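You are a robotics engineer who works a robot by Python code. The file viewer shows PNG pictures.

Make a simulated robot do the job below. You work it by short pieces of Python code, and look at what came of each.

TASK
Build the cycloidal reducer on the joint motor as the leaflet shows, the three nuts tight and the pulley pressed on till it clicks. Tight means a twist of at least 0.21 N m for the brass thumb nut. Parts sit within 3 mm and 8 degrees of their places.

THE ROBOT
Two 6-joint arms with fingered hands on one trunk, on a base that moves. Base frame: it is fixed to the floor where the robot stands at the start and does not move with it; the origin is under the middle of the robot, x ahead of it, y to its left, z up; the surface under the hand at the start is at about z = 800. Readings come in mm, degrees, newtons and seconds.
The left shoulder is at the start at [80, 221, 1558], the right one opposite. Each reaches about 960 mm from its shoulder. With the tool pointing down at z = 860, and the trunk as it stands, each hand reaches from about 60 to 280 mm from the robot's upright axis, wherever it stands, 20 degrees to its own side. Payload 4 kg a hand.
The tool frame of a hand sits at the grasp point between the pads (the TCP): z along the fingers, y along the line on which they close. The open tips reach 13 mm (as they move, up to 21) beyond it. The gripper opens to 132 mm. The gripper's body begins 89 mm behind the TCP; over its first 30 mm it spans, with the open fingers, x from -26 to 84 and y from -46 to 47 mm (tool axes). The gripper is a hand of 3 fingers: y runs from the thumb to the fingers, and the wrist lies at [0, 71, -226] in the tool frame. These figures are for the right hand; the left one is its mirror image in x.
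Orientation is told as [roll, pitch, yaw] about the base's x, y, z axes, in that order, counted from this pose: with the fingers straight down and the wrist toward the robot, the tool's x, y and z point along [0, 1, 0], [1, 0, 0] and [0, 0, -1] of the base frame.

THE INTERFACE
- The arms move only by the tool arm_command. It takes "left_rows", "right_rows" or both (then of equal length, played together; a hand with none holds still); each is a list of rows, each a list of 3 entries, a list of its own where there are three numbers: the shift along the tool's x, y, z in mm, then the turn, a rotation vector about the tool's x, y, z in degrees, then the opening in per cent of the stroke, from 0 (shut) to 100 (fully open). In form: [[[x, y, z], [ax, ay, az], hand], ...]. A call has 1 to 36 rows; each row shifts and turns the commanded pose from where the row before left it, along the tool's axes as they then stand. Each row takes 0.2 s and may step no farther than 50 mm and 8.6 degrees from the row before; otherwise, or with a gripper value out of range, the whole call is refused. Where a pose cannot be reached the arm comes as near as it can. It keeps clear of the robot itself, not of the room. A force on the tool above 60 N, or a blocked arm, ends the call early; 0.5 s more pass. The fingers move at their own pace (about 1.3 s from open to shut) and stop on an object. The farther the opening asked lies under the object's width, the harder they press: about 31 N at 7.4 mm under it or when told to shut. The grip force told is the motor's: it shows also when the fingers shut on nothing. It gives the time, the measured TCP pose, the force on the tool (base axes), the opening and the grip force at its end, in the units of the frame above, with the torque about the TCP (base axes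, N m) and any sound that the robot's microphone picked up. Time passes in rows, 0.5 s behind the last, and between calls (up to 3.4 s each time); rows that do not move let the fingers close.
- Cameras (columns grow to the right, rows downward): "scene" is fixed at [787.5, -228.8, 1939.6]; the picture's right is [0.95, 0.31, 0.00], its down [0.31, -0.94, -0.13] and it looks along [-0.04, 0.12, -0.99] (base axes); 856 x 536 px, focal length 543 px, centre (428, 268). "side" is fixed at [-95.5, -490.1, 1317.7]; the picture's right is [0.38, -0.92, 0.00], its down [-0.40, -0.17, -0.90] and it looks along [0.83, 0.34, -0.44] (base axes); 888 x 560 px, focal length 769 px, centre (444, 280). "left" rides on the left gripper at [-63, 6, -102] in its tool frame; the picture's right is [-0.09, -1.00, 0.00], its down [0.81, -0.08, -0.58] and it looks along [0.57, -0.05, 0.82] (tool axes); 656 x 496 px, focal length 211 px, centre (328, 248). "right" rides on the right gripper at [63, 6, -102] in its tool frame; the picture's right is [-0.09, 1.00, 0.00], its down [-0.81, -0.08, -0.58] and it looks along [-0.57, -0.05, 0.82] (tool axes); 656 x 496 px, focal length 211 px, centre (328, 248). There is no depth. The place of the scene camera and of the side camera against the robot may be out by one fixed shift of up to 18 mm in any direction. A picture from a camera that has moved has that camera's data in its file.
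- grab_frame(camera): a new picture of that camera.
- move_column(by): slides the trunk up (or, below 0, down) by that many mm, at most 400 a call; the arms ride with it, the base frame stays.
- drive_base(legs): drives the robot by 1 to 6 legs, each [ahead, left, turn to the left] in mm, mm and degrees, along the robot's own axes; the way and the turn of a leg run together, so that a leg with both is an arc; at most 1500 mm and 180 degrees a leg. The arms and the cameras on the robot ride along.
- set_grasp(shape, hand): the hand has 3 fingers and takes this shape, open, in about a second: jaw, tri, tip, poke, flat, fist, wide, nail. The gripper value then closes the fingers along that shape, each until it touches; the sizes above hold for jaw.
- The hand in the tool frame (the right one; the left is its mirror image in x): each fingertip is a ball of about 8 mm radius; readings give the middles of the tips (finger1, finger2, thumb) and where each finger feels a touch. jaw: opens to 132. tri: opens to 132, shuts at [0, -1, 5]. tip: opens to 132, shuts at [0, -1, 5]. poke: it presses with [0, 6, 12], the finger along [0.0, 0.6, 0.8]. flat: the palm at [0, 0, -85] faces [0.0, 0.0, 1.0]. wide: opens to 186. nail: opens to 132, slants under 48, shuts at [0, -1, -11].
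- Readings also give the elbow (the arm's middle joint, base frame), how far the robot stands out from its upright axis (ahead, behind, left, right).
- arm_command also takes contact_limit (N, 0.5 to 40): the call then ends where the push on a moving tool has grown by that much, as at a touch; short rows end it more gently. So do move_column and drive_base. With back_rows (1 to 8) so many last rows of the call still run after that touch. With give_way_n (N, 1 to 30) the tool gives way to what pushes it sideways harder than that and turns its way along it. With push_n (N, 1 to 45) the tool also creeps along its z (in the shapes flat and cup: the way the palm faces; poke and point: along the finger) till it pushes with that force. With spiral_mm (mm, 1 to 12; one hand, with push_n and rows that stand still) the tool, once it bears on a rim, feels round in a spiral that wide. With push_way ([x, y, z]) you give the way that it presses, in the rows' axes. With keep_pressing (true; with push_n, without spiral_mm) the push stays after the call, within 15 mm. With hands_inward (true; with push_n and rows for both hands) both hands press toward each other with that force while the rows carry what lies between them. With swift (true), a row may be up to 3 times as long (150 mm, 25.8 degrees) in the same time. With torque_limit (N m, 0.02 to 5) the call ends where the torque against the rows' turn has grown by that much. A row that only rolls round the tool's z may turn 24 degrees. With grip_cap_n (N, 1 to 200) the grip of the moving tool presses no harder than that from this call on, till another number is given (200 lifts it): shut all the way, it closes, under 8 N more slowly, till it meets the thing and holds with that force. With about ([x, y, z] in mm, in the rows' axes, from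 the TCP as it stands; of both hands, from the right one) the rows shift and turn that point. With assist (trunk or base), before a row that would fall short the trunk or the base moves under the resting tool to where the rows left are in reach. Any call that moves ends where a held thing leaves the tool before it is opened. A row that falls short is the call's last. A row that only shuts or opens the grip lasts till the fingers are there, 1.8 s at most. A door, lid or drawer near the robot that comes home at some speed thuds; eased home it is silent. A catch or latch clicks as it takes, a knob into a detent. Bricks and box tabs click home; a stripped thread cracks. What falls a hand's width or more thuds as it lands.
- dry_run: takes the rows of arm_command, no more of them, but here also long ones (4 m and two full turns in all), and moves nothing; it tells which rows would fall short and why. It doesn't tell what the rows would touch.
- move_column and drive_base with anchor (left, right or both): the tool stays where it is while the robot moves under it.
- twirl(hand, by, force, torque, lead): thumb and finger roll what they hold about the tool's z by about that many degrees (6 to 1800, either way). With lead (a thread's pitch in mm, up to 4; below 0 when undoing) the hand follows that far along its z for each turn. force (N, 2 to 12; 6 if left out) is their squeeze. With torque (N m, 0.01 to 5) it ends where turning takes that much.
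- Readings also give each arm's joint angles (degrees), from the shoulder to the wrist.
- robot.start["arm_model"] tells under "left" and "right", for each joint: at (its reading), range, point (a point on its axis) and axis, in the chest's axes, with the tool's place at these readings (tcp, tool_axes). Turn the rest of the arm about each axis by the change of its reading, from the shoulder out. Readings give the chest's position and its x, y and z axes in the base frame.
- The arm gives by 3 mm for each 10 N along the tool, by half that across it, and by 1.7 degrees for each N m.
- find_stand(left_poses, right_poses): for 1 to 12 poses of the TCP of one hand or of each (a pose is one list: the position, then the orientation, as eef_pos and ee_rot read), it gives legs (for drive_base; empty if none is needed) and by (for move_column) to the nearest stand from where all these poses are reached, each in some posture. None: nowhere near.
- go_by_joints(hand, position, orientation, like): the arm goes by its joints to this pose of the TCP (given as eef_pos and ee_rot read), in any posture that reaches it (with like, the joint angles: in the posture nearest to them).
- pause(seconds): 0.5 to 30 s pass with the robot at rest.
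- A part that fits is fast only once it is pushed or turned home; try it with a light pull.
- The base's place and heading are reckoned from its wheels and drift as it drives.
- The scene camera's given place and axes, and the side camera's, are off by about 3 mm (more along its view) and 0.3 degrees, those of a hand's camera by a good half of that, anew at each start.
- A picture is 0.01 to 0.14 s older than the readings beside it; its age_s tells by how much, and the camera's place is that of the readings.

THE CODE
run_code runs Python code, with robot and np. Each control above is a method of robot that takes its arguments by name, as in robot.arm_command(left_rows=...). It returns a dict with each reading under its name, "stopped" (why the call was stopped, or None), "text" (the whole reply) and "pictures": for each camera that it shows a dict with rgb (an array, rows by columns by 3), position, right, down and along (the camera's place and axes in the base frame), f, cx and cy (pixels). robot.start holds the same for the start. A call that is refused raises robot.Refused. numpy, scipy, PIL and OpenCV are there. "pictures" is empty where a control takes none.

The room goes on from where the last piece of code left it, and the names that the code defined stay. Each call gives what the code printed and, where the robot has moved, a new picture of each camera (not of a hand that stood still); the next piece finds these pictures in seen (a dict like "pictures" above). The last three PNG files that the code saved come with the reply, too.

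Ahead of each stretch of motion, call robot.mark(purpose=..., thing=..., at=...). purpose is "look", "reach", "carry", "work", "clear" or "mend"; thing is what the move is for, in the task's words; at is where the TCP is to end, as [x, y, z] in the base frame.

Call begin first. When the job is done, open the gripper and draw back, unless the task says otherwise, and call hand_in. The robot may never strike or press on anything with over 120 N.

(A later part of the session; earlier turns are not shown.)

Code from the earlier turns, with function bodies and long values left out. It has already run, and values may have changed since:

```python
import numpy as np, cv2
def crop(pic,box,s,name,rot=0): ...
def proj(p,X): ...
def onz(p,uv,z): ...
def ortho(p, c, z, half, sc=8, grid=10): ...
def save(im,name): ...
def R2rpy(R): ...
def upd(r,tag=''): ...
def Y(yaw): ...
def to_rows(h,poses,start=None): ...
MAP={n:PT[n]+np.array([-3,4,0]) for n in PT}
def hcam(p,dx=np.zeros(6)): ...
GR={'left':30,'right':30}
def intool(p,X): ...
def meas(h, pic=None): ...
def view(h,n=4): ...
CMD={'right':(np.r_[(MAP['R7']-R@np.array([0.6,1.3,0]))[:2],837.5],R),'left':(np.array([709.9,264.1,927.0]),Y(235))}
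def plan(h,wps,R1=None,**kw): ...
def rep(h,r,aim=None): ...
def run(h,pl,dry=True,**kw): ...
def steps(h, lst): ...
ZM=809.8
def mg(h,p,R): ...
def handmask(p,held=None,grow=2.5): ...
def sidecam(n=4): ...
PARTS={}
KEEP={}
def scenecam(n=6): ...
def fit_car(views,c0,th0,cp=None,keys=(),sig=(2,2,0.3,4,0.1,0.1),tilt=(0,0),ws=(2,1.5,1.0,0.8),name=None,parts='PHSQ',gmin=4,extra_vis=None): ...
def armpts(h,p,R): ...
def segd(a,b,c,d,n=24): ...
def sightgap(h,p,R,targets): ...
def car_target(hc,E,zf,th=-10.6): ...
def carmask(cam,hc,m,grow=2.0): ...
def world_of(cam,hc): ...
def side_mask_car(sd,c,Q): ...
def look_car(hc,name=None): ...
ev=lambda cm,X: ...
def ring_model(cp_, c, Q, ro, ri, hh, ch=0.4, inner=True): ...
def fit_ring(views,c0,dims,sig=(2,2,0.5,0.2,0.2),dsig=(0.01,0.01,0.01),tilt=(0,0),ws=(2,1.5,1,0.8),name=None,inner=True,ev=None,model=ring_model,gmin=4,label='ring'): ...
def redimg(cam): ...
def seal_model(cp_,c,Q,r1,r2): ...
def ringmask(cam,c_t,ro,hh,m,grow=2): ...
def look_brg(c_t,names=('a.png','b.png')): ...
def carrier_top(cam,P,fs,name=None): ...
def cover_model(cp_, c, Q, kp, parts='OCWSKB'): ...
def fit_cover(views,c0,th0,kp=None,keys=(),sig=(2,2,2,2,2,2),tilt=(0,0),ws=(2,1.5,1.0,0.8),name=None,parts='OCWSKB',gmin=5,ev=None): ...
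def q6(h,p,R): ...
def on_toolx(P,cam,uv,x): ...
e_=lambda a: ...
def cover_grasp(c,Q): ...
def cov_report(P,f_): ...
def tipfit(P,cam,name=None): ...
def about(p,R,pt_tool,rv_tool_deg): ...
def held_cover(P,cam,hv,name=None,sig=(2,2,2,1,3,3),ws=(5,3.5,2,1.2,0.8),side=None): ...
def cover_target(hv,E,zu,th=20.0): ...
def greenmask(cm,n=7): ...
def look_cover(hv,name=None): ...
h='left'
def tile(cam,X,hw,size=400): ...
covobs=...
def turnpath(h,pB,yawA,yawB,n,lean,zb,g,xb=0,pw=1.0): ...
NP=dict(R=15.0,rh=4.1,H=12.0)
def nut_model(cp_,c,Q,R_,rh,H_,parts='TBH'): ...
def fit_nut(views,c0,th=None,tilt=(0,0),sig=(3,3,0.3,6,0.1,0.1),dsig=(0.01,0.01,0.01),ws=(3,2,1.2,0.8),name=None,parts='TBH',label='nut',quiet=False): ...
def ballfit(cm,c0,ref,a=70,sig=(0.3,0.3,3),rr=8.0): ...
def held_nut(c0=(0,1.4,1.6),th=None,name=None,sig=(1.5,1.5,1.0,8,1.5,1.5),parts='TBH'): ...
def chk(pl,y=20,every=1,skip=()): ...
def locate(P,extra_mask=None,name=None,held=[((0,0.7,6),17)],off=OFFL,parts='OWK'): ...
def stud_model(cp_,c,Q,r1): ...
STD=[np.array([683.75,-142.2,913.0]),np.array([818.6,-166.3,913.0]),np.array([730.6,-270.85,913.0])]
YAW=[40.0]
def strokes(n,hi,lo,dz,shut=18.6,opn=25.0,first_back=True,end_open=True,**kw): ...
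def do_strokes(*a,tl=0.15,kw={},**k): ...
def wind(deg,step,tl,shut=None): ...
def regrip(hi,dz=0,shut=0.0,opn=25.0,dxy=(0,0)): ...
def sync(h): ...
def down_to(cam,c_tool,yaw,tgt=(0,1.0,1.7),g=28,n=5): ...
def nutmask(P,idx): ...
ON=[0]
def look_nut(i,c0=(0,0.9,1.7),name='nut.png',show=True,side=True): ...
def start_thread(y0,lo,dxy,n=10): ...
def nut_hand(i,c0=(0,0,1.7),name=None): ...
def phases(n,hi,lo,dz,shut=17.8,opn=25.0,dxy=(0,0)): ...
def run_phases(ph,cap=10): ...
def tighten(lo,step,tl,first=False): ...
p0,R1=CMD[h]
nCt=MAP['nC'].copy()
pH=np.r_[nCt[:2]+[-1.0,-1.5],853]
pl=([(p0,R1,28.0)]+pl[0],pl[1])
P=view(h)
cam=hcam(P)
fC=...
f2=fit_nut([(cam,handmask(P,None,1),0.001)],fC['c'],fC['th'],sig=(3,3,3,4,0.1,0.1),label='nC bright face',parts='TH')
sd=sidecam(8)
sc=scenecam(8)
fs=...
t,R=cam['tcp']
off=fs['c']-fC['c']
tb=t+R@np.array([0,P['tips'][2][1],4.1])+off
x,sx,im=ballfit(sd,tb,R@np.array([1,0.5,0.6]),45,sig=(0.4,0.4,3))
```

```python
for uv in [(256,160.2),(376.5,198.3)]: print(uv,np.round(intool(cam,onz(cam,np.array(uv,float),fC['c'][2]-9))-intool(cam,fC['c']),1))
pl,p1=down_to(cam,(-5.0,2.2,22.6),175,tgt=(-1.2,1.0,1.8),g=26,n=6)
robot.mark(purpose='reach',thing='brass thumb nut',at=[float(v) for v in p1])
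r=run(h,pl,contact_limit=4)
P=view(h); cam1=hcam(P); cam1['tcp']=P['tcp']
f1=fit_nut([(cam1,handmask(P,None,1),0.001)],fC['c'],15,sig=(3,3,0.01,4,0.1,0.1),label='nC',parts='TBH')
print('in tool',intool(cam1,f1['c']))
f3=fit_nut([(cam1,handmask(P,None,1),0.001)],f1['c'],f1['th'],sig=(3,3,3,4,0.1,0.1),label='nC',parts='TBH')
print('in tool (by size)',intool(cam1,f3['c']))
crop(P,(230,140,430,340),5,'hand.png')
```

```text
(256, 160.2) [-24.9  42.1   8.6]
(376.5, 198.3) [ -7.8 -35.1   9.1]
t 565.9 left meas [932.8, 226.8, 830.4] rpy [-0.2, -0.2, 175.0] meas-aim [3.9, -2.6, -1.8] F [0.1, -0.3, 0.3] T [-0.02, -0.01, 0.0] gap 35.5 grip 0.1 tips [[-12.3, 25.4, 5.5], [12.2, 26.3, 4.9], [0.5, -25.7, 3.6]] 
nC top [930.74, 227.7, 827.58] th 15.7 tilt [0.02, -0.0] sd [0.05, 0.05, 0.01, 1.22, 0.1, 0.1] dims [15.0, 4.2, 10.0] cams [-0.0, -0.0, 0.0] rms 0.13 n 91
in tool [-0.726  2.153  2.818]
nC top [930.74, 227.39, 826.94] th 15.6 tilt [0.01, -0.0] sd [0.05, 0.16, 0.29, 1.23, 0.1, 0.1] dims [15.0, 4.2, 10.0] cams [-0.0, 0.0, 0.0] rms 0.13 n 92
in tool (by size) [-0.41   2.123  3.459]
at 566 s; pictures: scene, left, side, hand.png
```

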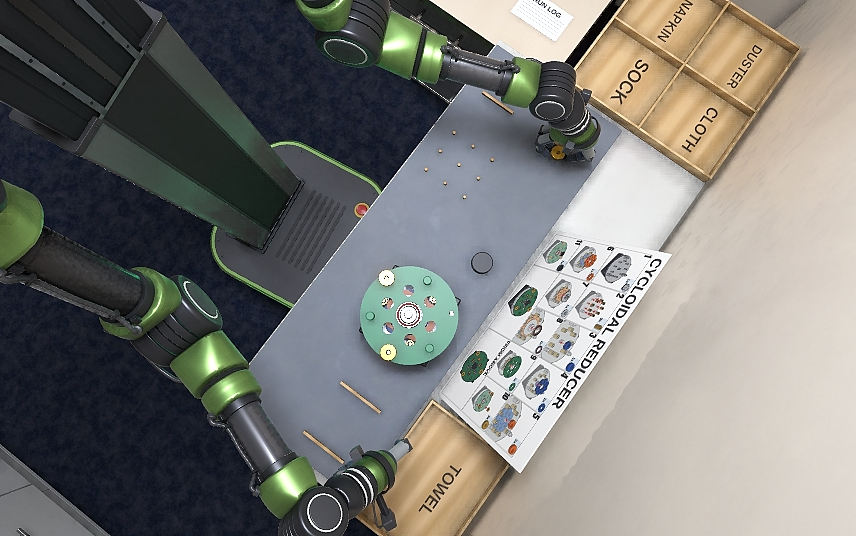

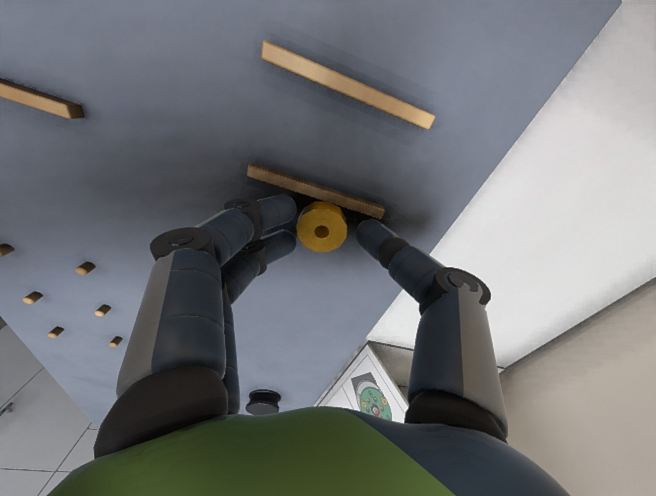

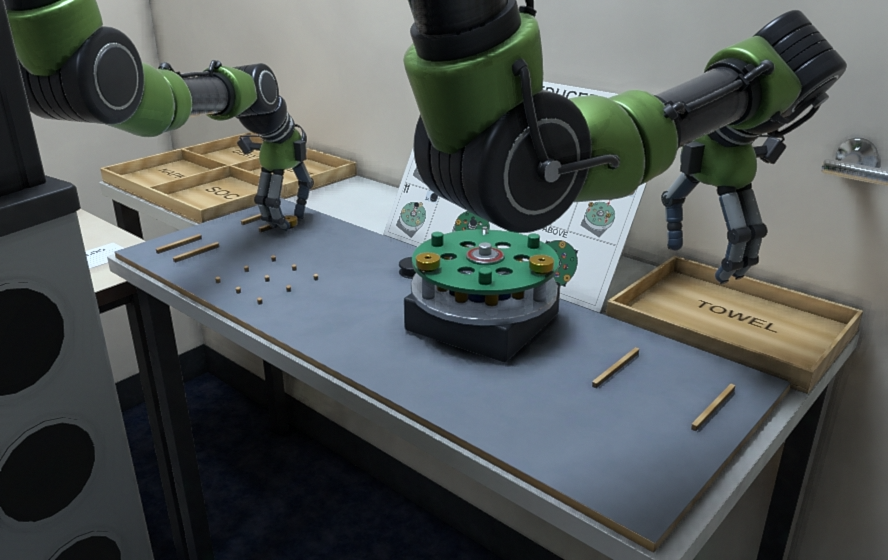

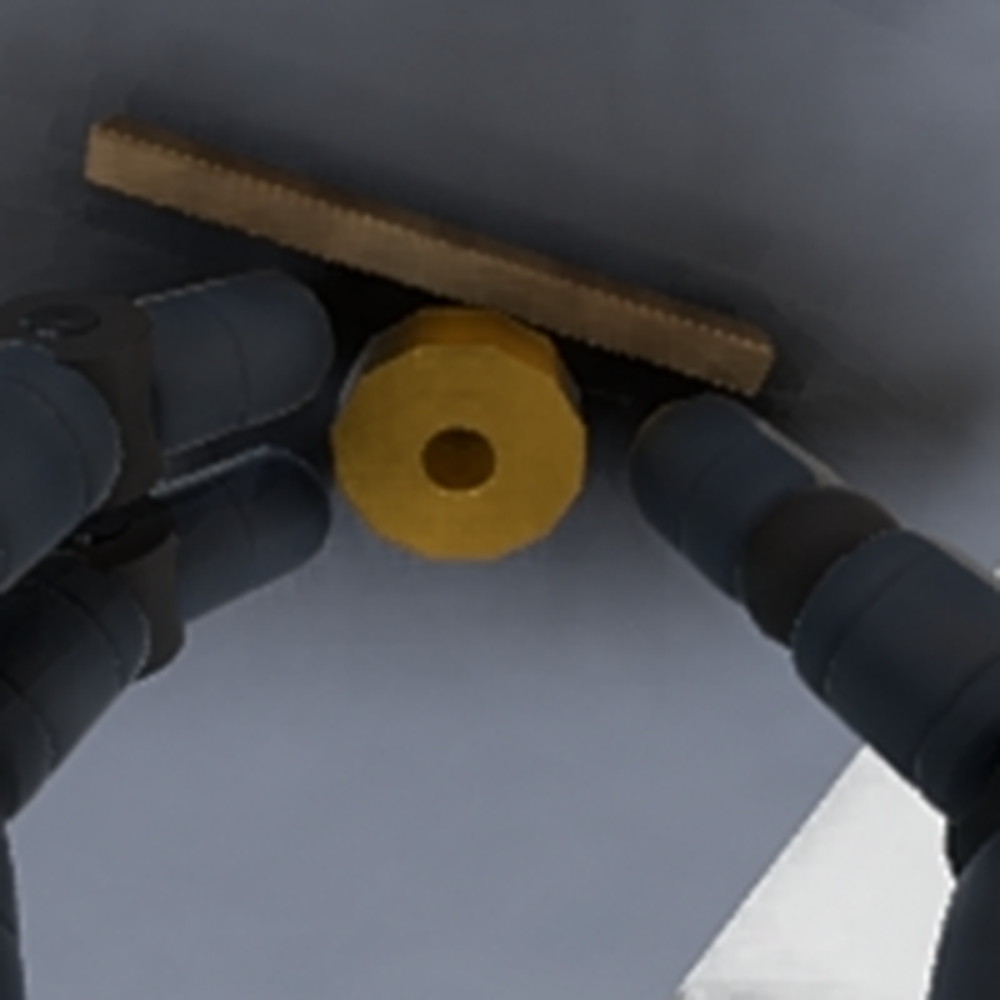

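```python
p0,R1=CMD[h]; p1=p0+R1@np.array([0.2,0.5,1.4])
r=run(h,steps(h,[(p1,R1,26),(None,None,0)]),grip_cap_n=8)
P,cam1,hn=held_nut((-0.3,1.0,1.7),15.5,name='nC.png')
PARTS.pop('nC',None)
p0,R1=CMD[h]
pS=np.r_[STD[1][:2]+[-0.5,-1.0],939.0]
pl=plan(h,[p0+[0,0,50],[872,30,935],np.r_[pS[0]+7,pS[1]+35,955],pS],Y(90),fillet=[35,100,25],n=18,rot_win=(0.08,0.8))
chk(pl)
print(' '.join('%d:%d'%(y,mg('left',np.r_[STD[1][:2],923],Y(y))) for y in range(10,135,5)))
```

```text
t 567.2 left meas [932.4, 226.1, 828.7] rpy [-0.2, -0.1, 175.0] meas-aim [4.0, -3.1, -2.0] F [0.6, 0.3, 0.4] T [-0.01, 0.0, 0.03] gap 22.5 grip 5.7 tips [[-12.2, 18.6, 5.1], [11.8, 19.1, 5.1], [0.8, -19.2, 4.2]] {'left_touch': [[-8.1, 13.9, 4.8], [8.6, 15.2, 4.6], [2.0, -11.7, 3.7]]}
nut top [930.99, 226.89, 827.45] th 15.0 tilt [0.59, -1.08] sd [0.07, 0.21, 0.4, 1.71, 0.6, 0.76] dims [15.0, 4.2, 10.0] cams [0.0, -0.0, -0.0] rms 0.11 n 60
in tool [-0.62  1.48  1.28] axis lean in tool (deg) [-0.45 -1.14]
[928.0, 229.0, 835.0] [16.0, 12.0, 70.0, 9.0, -44.0, 165.0] step 4 0.0 mg 7 g 0 99 
[928.0, 229.0, 847.0] [16.0, 12.0, 73.0, 11.0, -46.0, 162.0] step 12 2.1 mg 10 g 0 99 
[927.0, 225.0, 864.0] [17.0, 11.0, 77.0, 15.0, -50.0, 156.0] step 18 4.8 mg 16 g 0 99 
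[923.0, 209.0, 881.0] [16.0, 10.0, 81.0, 17.0, -55.0, 152.0] step 24 5.9 mg 20 g 0 99 
[916.0, 184.0, 893.0] [13.0, 9.0, 84.0, 20.0, -58.0, 147.0] step 29 6.9 mg 25 g 0 99 
[907.0, 154.0, 901.0] [11.0, 8.0, 86.0, 23.0, -62.0, 143.0] step 33 7.6 mg 29 g 0 99 
[898.0, 121.0, 910.0] [7.0, 8.0, 89.0, 25.0, -65.0, 139.0] step 35 8.0 mg 33 g 0 99 
[888.0, 86.0, 919.0] [4.0, 8.0, 90.0, 27.0, -68.0, 135.0] step 37 8.2 mg 37 g 0 99 
[878.0, 50.0, 927.0] [-0.0, 8.0, 91.0, 29.0, -71.0, 132.0] step 38 8.2 mg 40 g 0 99 
[867.0, 14.0, 935.0] [-4.0, 9.0, 91.0, 31.0, -74.0, 129.0] step 38 7.9 mg 41 g 0 96 pul
[857.0, -21.0, 941.0] [-8.0, 10.0, 91.0, 32.0, -77.0, 126.0] step 37 7.5 mg 38 g 0 95 cover
[848.0, -55.0, 945.0] [-12.0, 11.0, 90.0, 33.0, -78.0, 124.0] step 35 6.7 mg 37 g 0 65 cover
[839.0, -86.0, 949.0] [-16.0, 13.0, 88.0, 34.0, -80.0, 122.0] step 33 5.8 mg 35 g 0 44 cover
[831.0, -113.0, 952.0] [-19.0, 15.0, 86.0, 34.0, -80.0, 121.0] step 29 4.6 mg 35 g 0 34 cover
[825.0, -136.0, 951.0] [-21.0, 16.0, 84.0, 34.0, -79.0, 121.0] step 24 1.4 mg 36 g 0 23 stud1
[821.0, -153.0, 945.0] [-23.0, 17.0, 82.0, 34.0, -77.0, 122.0] step 18 0.0 mg 38 g 0 17 stud1
[819.0, -164.0, 941.0] [-24.0, 17.0, 81.0, 33.0, -75.0, 122.0] step 12 0.0 mg 40 g 0 15 stud1
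[818.0, -167.0, 939.0] [-25.0, 18.0, 80.0, 33.0, -75.0, 122.0] step 4 0.0 mg 40 g 0 15 stud1
10:2 15:4 20:6 25:8 30:10 35:12 40:15 45:17 50:20 55:22 60:25 65:28 70:31 75:33 80:36 85:39 90:42 95:44 100:40 105:35 110:29 115:23 120:17 125:11 130:4
at 567 s; pictures: scene, left, side, nC.png
```

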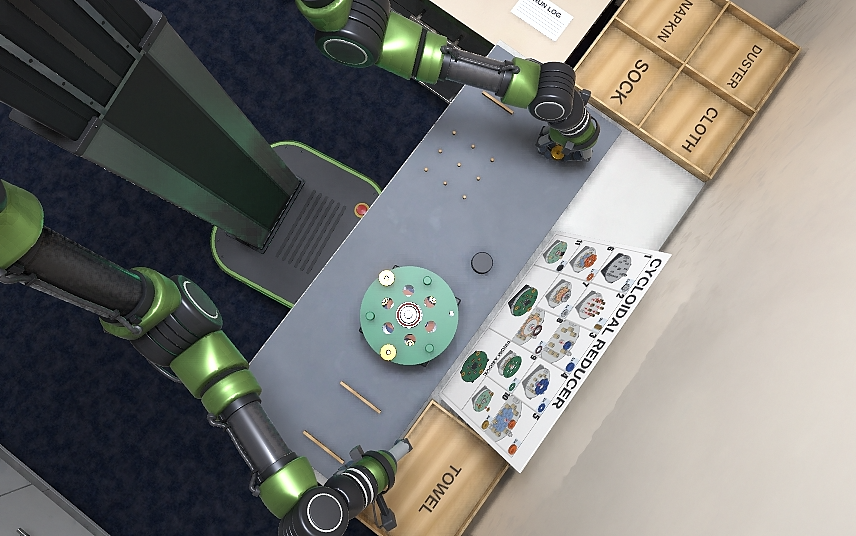

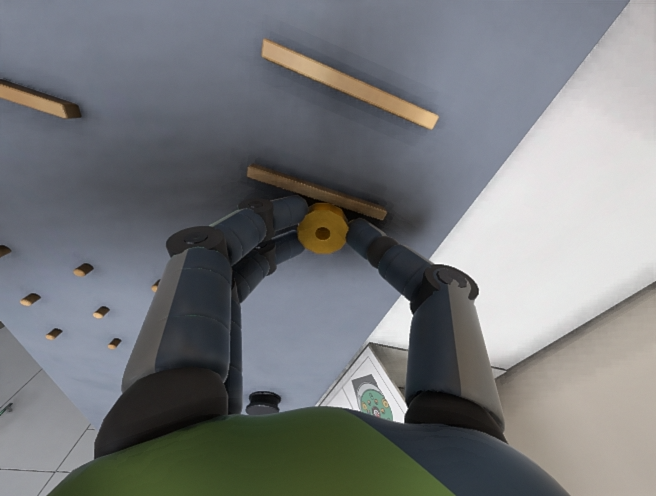

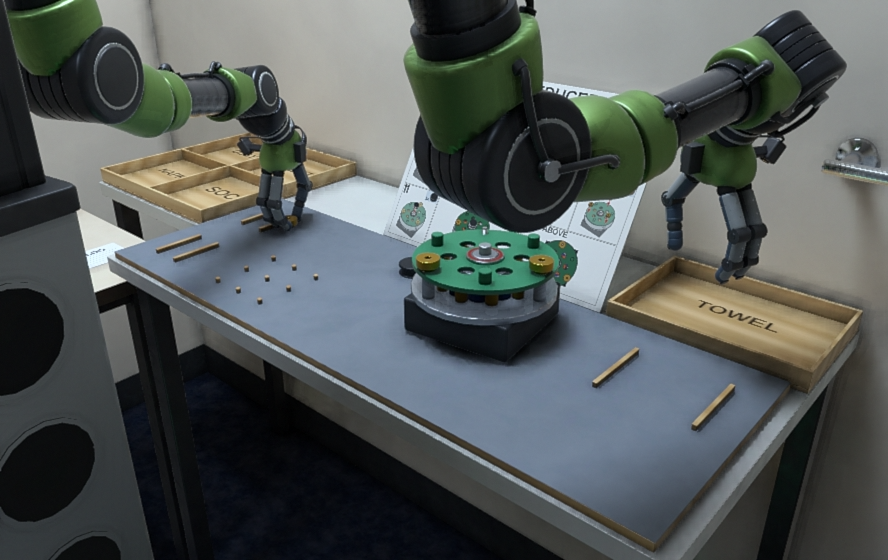

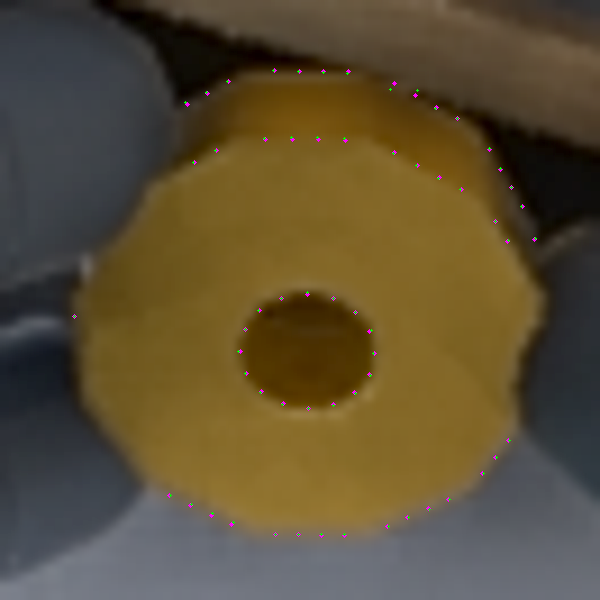

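```python
pl=plan(h,[p0+[0,0,50],[872,30,935],np.r_[pS[0]+7,pS[1]+35,955],pS],Y(90),fillet=[35,100,25],n=18,rot_win=(0.115,0.88))
robot.mark(purpose='carry',thing='brass thumb nut',at=[float(STD[1][0]),float(STD[1][1]),928.0])
r=run(h,pl)
P,cL,f,sd=look_nut(1,(-0.3,1.2,1.6),side=False)
```

```text
t 571.5 left meas [819.6, -168.8, 937.2] rpy [-0.0, 0.2, 89.3] meas-aim [1.5, -1.5, -1.8] F [-0.6, -0.4, -1.5] T [0.01, 0.01, 0.02] gap 22.0 grip 7.8 tips [[-12.2, 18.6, 5.1], [12.3, 18.9, 4.6], [0.8, -19.2, 4.2]] {'left_touch': [[-8.6, 14.4, 5.4], [7.7, 14.9, 5.6], [1.5, -11.9, 4.1]]}
cover top [745.02, -194.68, 905.49] th 19.98 tilt [-0.06, 0.05] sd [0.09, 0.07, 0.11, 0.09, 0.1, 0.08] {} cams [-0.0, 0.0, 0.0] rms 0.13 n 195
tcp true [ 819.24 -167.68  936.84] rpy [-0.15  0.22 89.37] true-read [-0.4   1.15 -0.37]
nut by hand top [820.03, -166.16, 935.84] th 18.2 tilt [-0.21, -0.86] sd [0.17, 0.09, 0.32, 1.61, 0.82, 0.51] dims [15.0, 4.2, 10.0] cams [-0.0, -0.0, -0.0] rms 0.14 n 60
in tool [-0.77  1.53  0.99] top-stud [1.43 0.14] bottom-stud [1.67 0.09 6.84] above cover 14.91
at 571 s; pictures: scene, left, side, loc.png, nut.png, side.png
```

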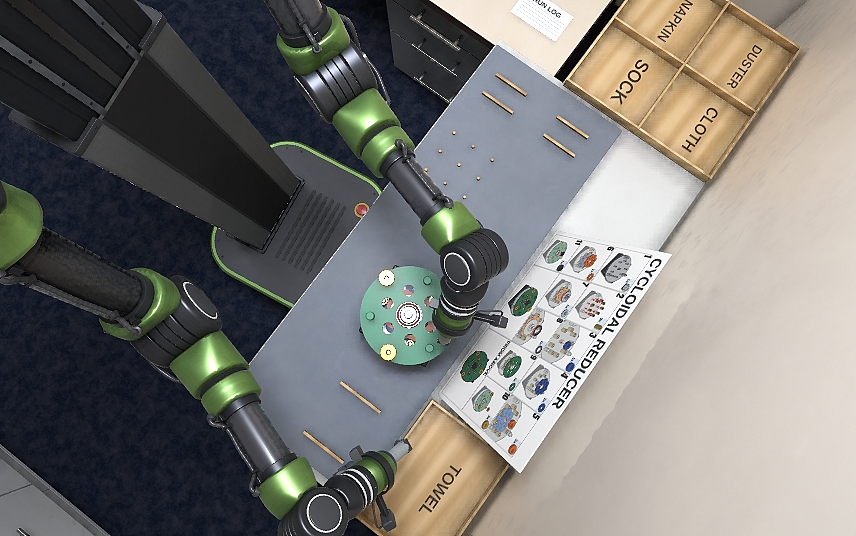

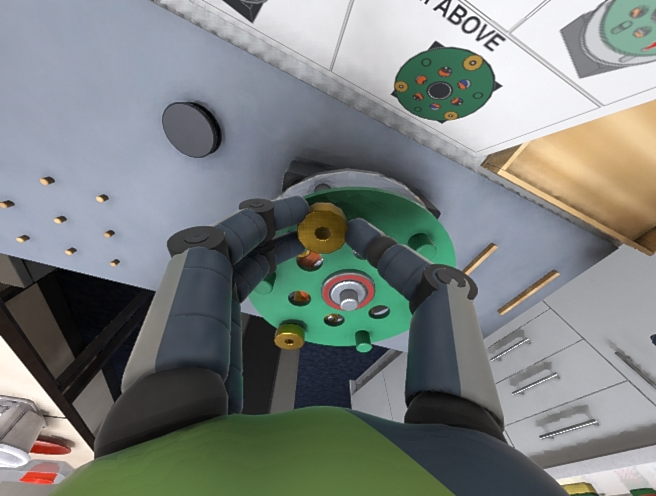

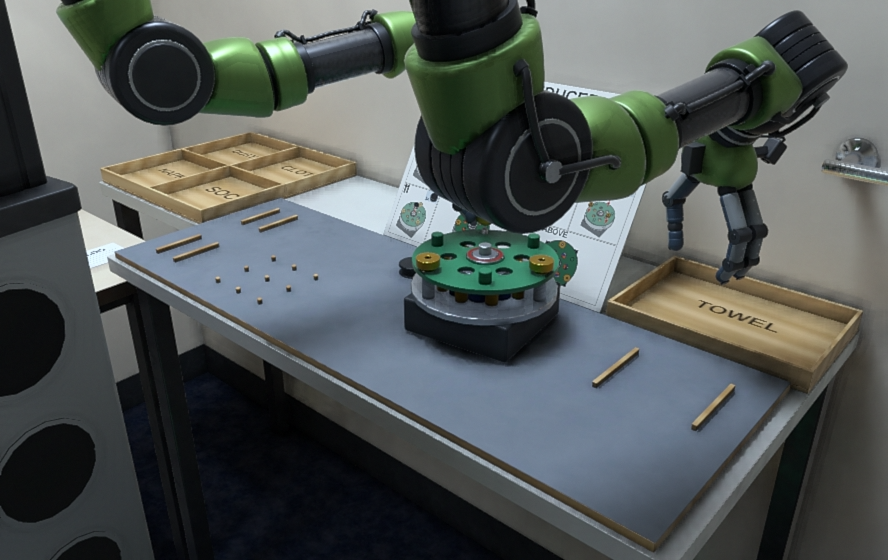

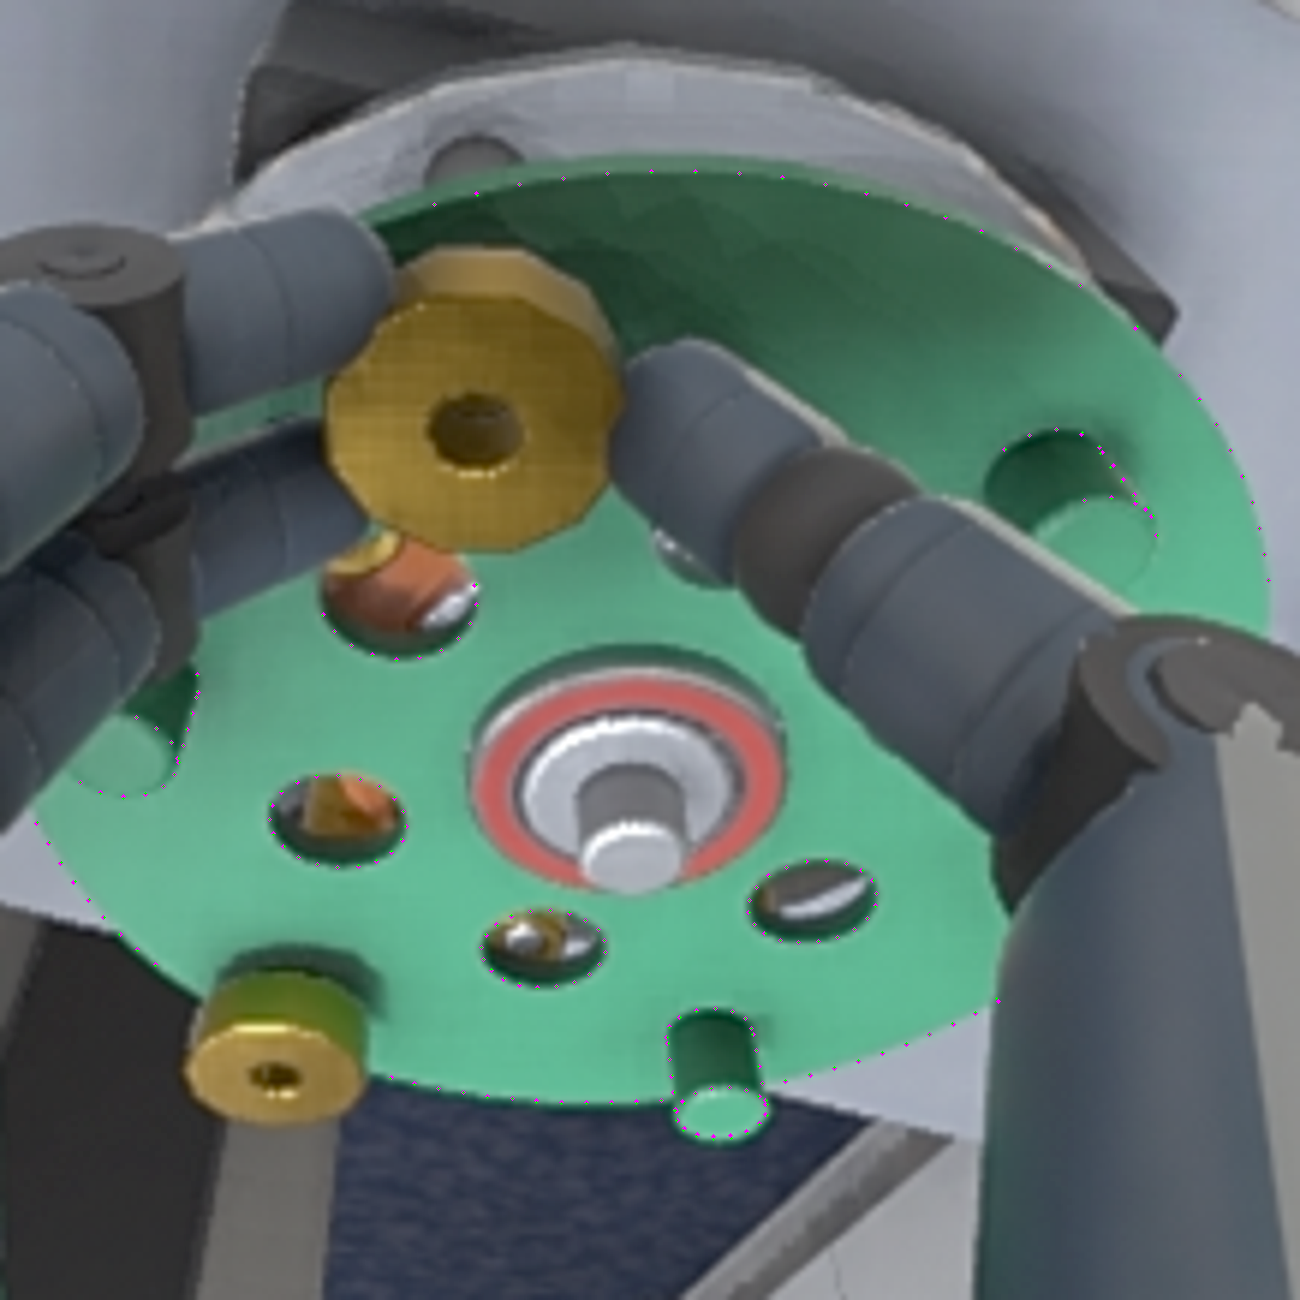

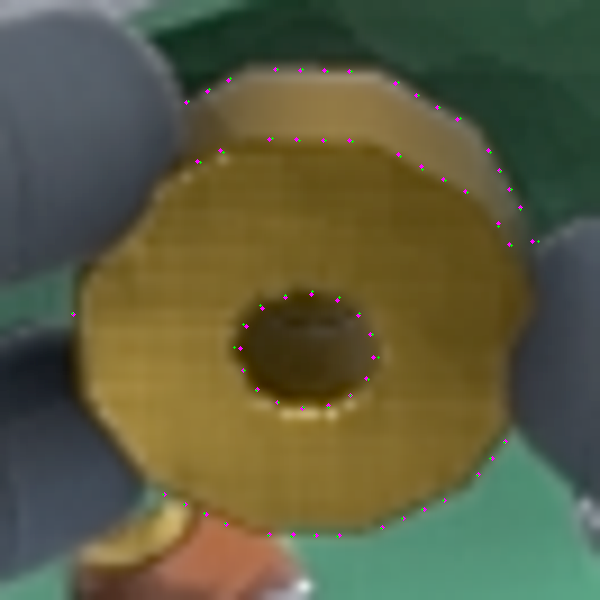

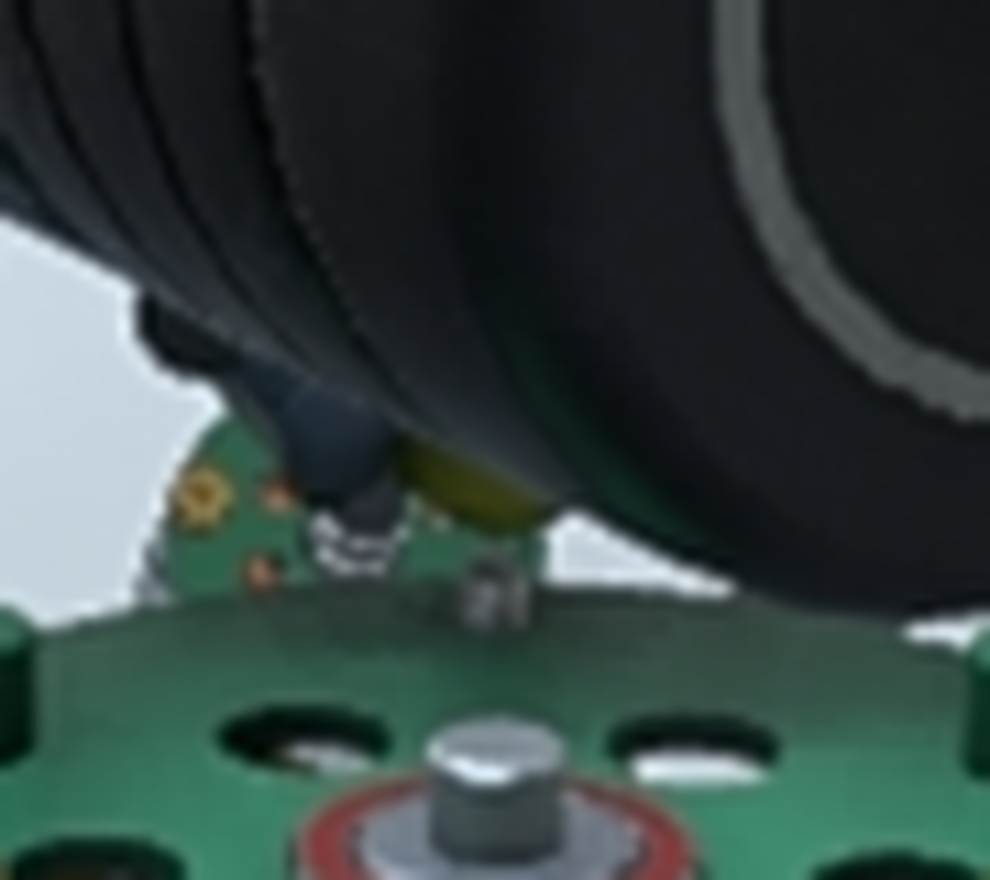

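```python
p0,R1=CMD[h]; d=np.array([-1.2,-0.05,0])
lst=[(p0+d*0.7+[0,0,-2],R1,0),(p0+d+[0,0,-4],R1,0)]+[(p0+d+[0,0,-z],R1,0) for z in np.arange(5.5,14.3,1.25)]
robot.mark(purpose='carry',thing='brass thumb nut',at=[float(STD[1][0]),float(STD[1][1]),928.0])
r=run(h,steps(h,lst),contact_limit=3)
P,cL,f,sd=look_nut(1,(-0.5,1.5,1.4),show=False,side=False)
u,v=proj(sd,STD[1]).astype(int); crop(sd,(u-45,v-40,u+45,v+30),11,'side.png')
```

```text
t 573.8 left meas [817.2, -168.6, 928.5] rpy [0.1, 0.2, 89.3] meas-aim [0.3, -1.3, 3.7] F [1.5, 2.1, -0.2] T [0.03, -0.04, 0.01] gap 22.5 grip 8.0 tips [[-12.2, 18.6, 5.1], [12.3, 18.9, 4.6], [0.8, -19.2, 4.2]] STOP stopped in row 9 (left hand): the force on the tool changed by as much as was asked; the commanded pose now lies on the row's line, as far along as the tool got {'left_touch': [[-7.6, 13.7, 5.0], [8.4, 14.9, 5.4], [0.7, -12.4, 4.5]], 'stopped in row 9 (left hand)': "the force on the tool changed by as much as was asked; the commanded pose now lies on the row's line, as far along as the tool got"}
cover top [743.63, -194.74, 905.81] th 19.97 tilt [0.07, 0.15] sd [0.08, 0.06, 0.1, 0.08, 0.09, 0.07] {} cams [0.0, 0.0, 0.0] rms 0.13 n 200
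tcp true [ 818.18 -167.36  927.83] rpy [-0.16  0.32 89.37] true-read [ 0.97  1.28 -0.62]
nut by hand top [819.11, -165.62, 927.04] th 17.6 tilt [0.33, -0.29] sd [0.18, 0.1, 0.34, 1.71, 0.87, 0.55] dims [15.0, 4.2, 10.0] cams [-0.0, -0.0, -0.0] rms 0.14 n 59
in tool [-0.9   1.76  0.78] top-stud [0.51 0.68] bottom-stud [ 0.59  0.77 -1.96] above cover 6.11
at 574 s; pictures: scene, left, side, nut.png, side.png
```

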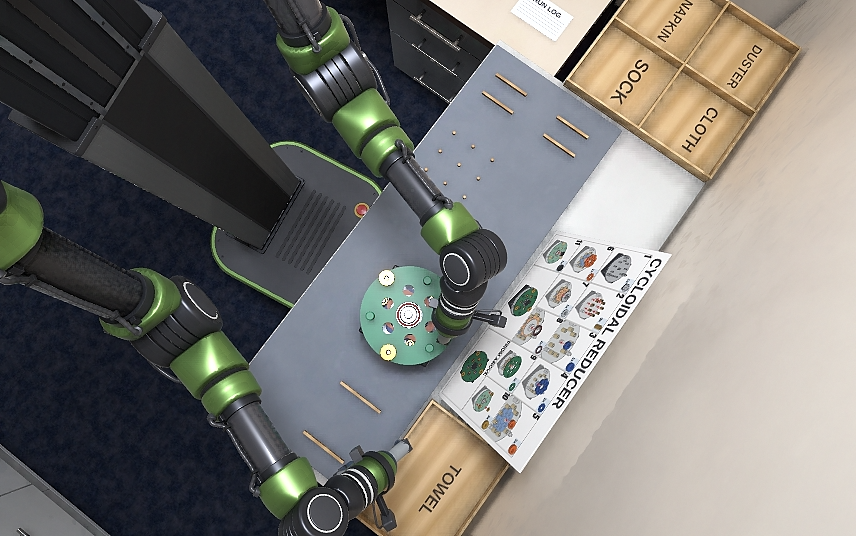

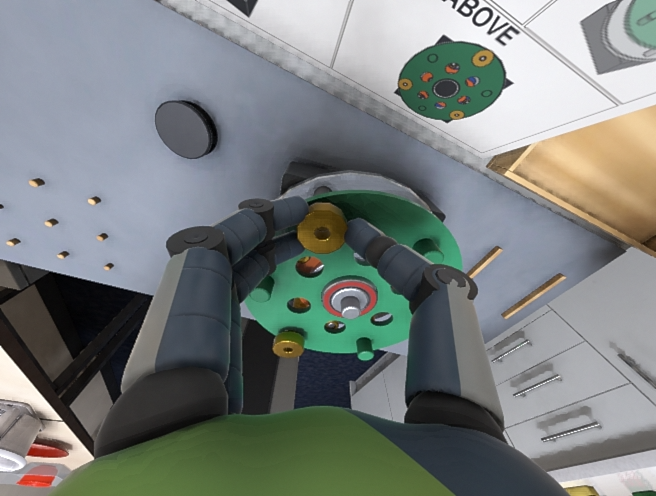

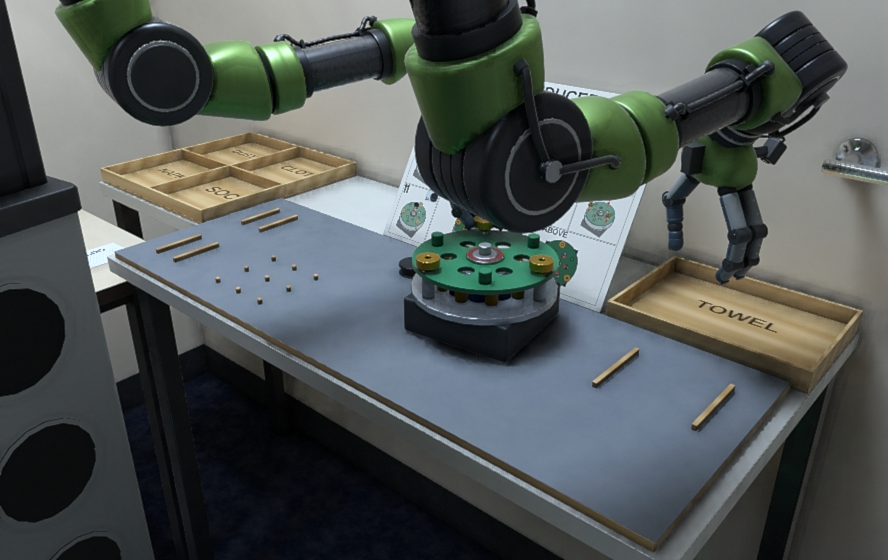

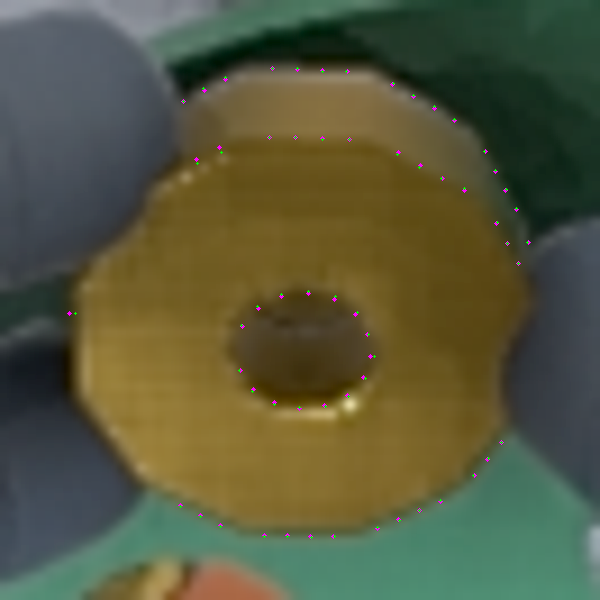

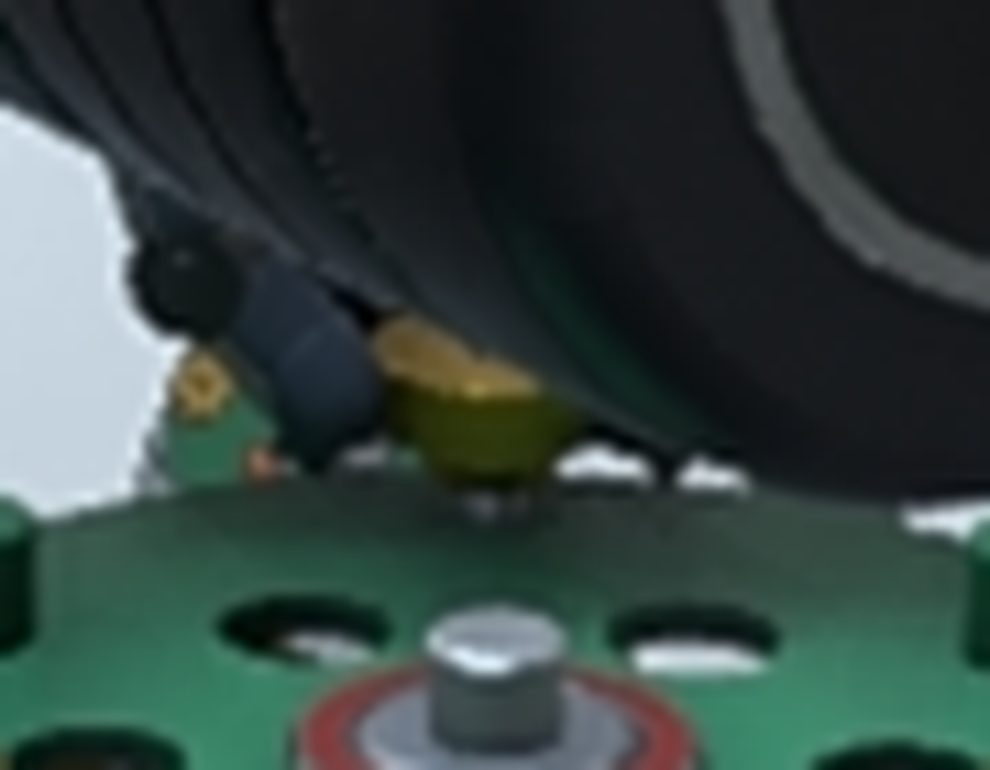

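```python
STD[1]=np.array([818.8,-165.8,913.0])
robot.mark(purpose='work',thing='brass thumb nut',at=[float(STD[1][0]),float(STD[1][1]),923.0])
def start_thread(y0,lo,dxyz,n=9):
    a=(y0-lo)/n
    rows=[[[float(v) for v in dxyz],[0,0,a*0.5],0]]+[[[0,0,0.04],[0,0,a],0]]*(n-1)+[[[0,0,0],[0,0,a*0.5],0]]
    t=robot.dry_run(left_rows=rows)['text']; assert 'short' not in t,t
    r=upd(robot.arm_command(left_rows=rows,torque_limit=0.12)); rep(h,r); GR[h]=0
    YAW[0]=lo if not r.get('stopped') else R2rpy(meas(h)[1])[2]; return r
r=start_thread(89.3,22,(-0.7,1.0,0.7))
P,cL,f=nut_hand(1,name='nut.png')
```

```text
t 576.2 left meas [816.9, -167.2, 928.5] rpy [0.0, 0.4, 22.2] F [-2.8, 3.2, 1.5] T [0.01, 0.03, 0.05] gap 22.8 grip 8.3 tips [[-11.4, 18.4, 5.0], [12.3, 18.9, 4.6], [0.8, -19.2, 4.2]] {'left_touch': [[-8.1, 12.6, 4.8], [8.2, 14.3, 5.0], [1.7, -12.2, 4.2]]}
cover top [743.56, -194.21, 906.14] th 19.86 tilt [0.16, 0.17] sd [0.04, 0.03, 0.07, 0.04, 0.06, 0.05] {} cams [0.0, 0.0, 0.0] rms 0.17 n 243
tcp true [ 817.87 -166.28  927.56] rpy [-0.23  0.21 22.39] true-read [ 0.98  0.92 -0.98]
nut on its stud top [818.8, -165.8, 925.93] th 11.6 tilt [-0.14, -0.08] sd [0.02, 0.02, 0.14, 1.99, 0.28, 0.29] dims [15.0, 4.2, 10.0] cams [-0.0, -0.0, -0.0] rms 0.26 n 60
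in tool [0.1  1.05 1.63] above cover 5.00 th 11.6
at 576 s; pictures: scene, left, side, nut.png
```

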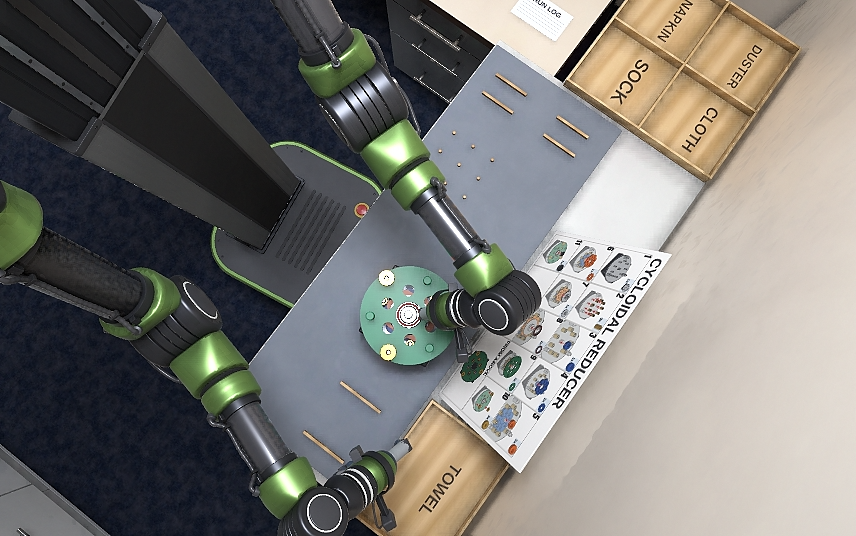

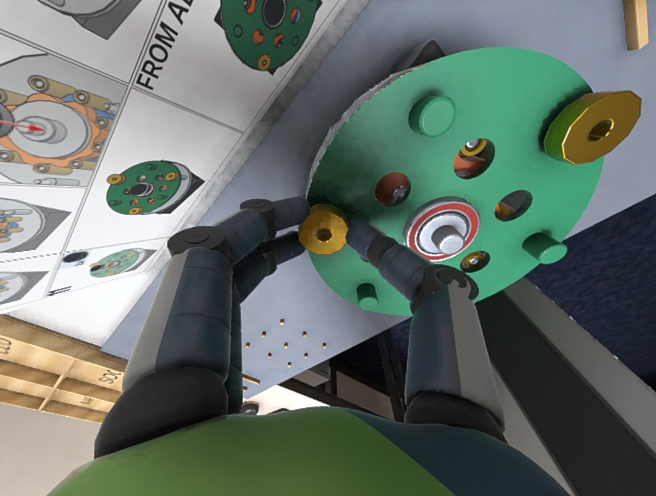

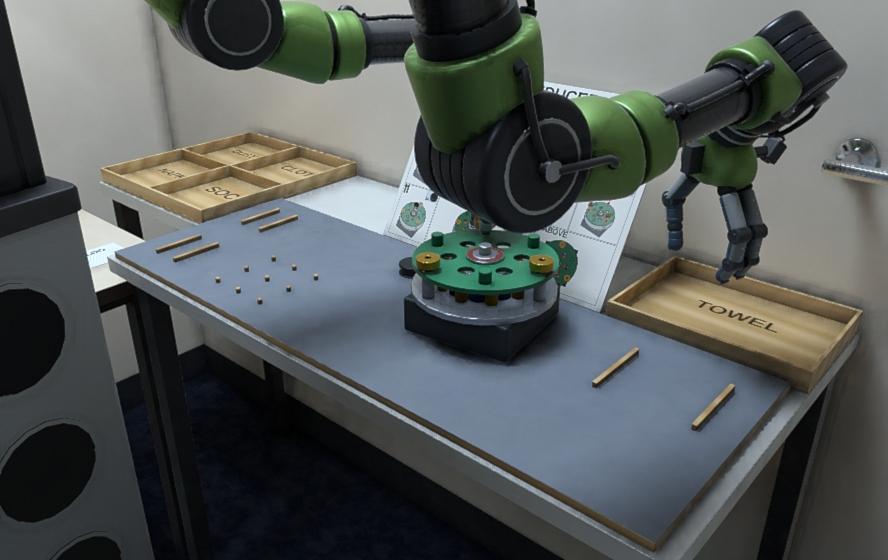

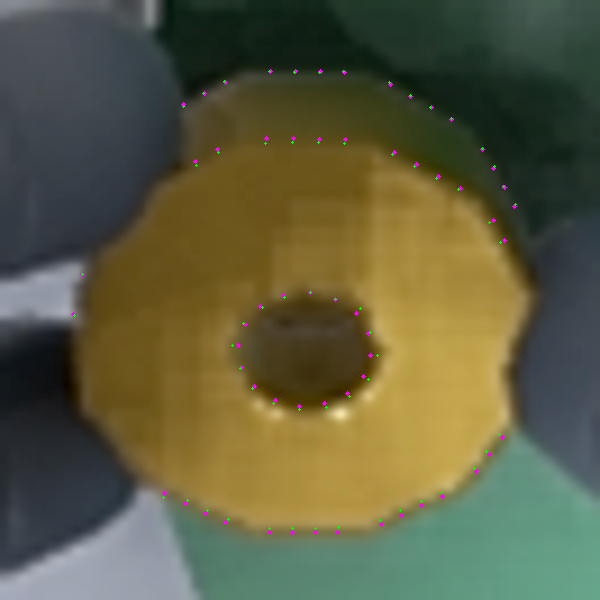

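```python
ph=phases(8,122,22,0.33,shut=13,dxy=(-0.5,0.1))[:-1]
r=run_phases(ph,cap=9)
P,cL,f=nut_hand(1,name='nut.png')
def side_nut(i,z0,th):
    sd=sidecam(8); a=sd['rgb'].astype(int); br=((a[...,0]-a[...,2])>25).astype(np.uint8); m=(1-cv2.dilate(br,np.ones((3,3),np.uint8))).astype(np.uint8)
    u,v=proj(sd,STD[i]).astype(int); crop(sd,(u-45,v-40,u+45,v+30),11,'side.png'); return sd
sd=side_nut(1,923,0)
```

```text
t 588.7 left meas [817.9, -169.4, 927.3] rpy [-0.0, 0.1, 121.8] F [0.2, 0.6, 0.9] T [0.01, -0.02, 0.01] gap 23.9 grip 5.5 tips [[-12.4, 19.8, 5.2], [12.3, 18.9, 4.6], [-0.5, -18.8, 2.5]] {'left_touch': [[-8.8, 15.2, 4.9], [8.4, 12.4, 5.7], [-1.4, -12.4, 3.6]]}
t 599.7 left meas [816.6, -165.9, 926.5] rpy [-0.3, 0.4, 22.5] F [-5.2, 4.4, 2.1] T [0.03, 0.0, 0.02] gap 22.5 grip 8.5 tips [[-11.9, 19.0, 5.1], [12.2, 17.0, 5.8], [-0.3, -19.8, 4.1]] {'left_touch': [[-8.9, 12.9, 5.8], [8.0, 12.4, 5.1], [-1.9, -12.7, 4.1]]}
t 612.6 left meas [818.9, -167.8, 925.6] rpy [-0.1, 0.3, 122.3] F [0.5, -1.9, 0.4] T [0.0, -0.01, -0.01] gap 23.7 grip 8.7 tips [[-11.9, 19.0, 5.1], [12.0, 19.2, 5.1], [-0.3, -19.8, 4.1]] {'left_touch': [[-8.7, 13.4, 5.4], [9.4, 13.7, 5.1], [0.8, -12.7, 4.3]]}
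cover top [744.72, -194.49, 905.79] th 19.81 tilt [0.05, 0.02] sd [0.15, 0.16, 0.22, 0.11, 0.12, 0.11] {} cams [-0.0, 0.0, 0.0] rms 0.12 n 172
tcp true [ 818.71 -166.58  924.85] rpy [ -0.11   0.39 122.48] true-read [-0.14  1.23 -0.76]
nut on its stud top [818.79, -165.79, 923.43] th 12.3 tilt [0.09, -0.01] sd [0.02, 0.02, 0.12, 1.85, 0.28, 0.28] dims [15.0, 4.2, 10.0] cams [0.0, -0.0, -0.0] rms 0.21 n 60
in tool [-0.49  0.63  1.42] above cover 2.50 th 12.3
at 613 s; pictures: scene, left, side, nut.png, side.png
```

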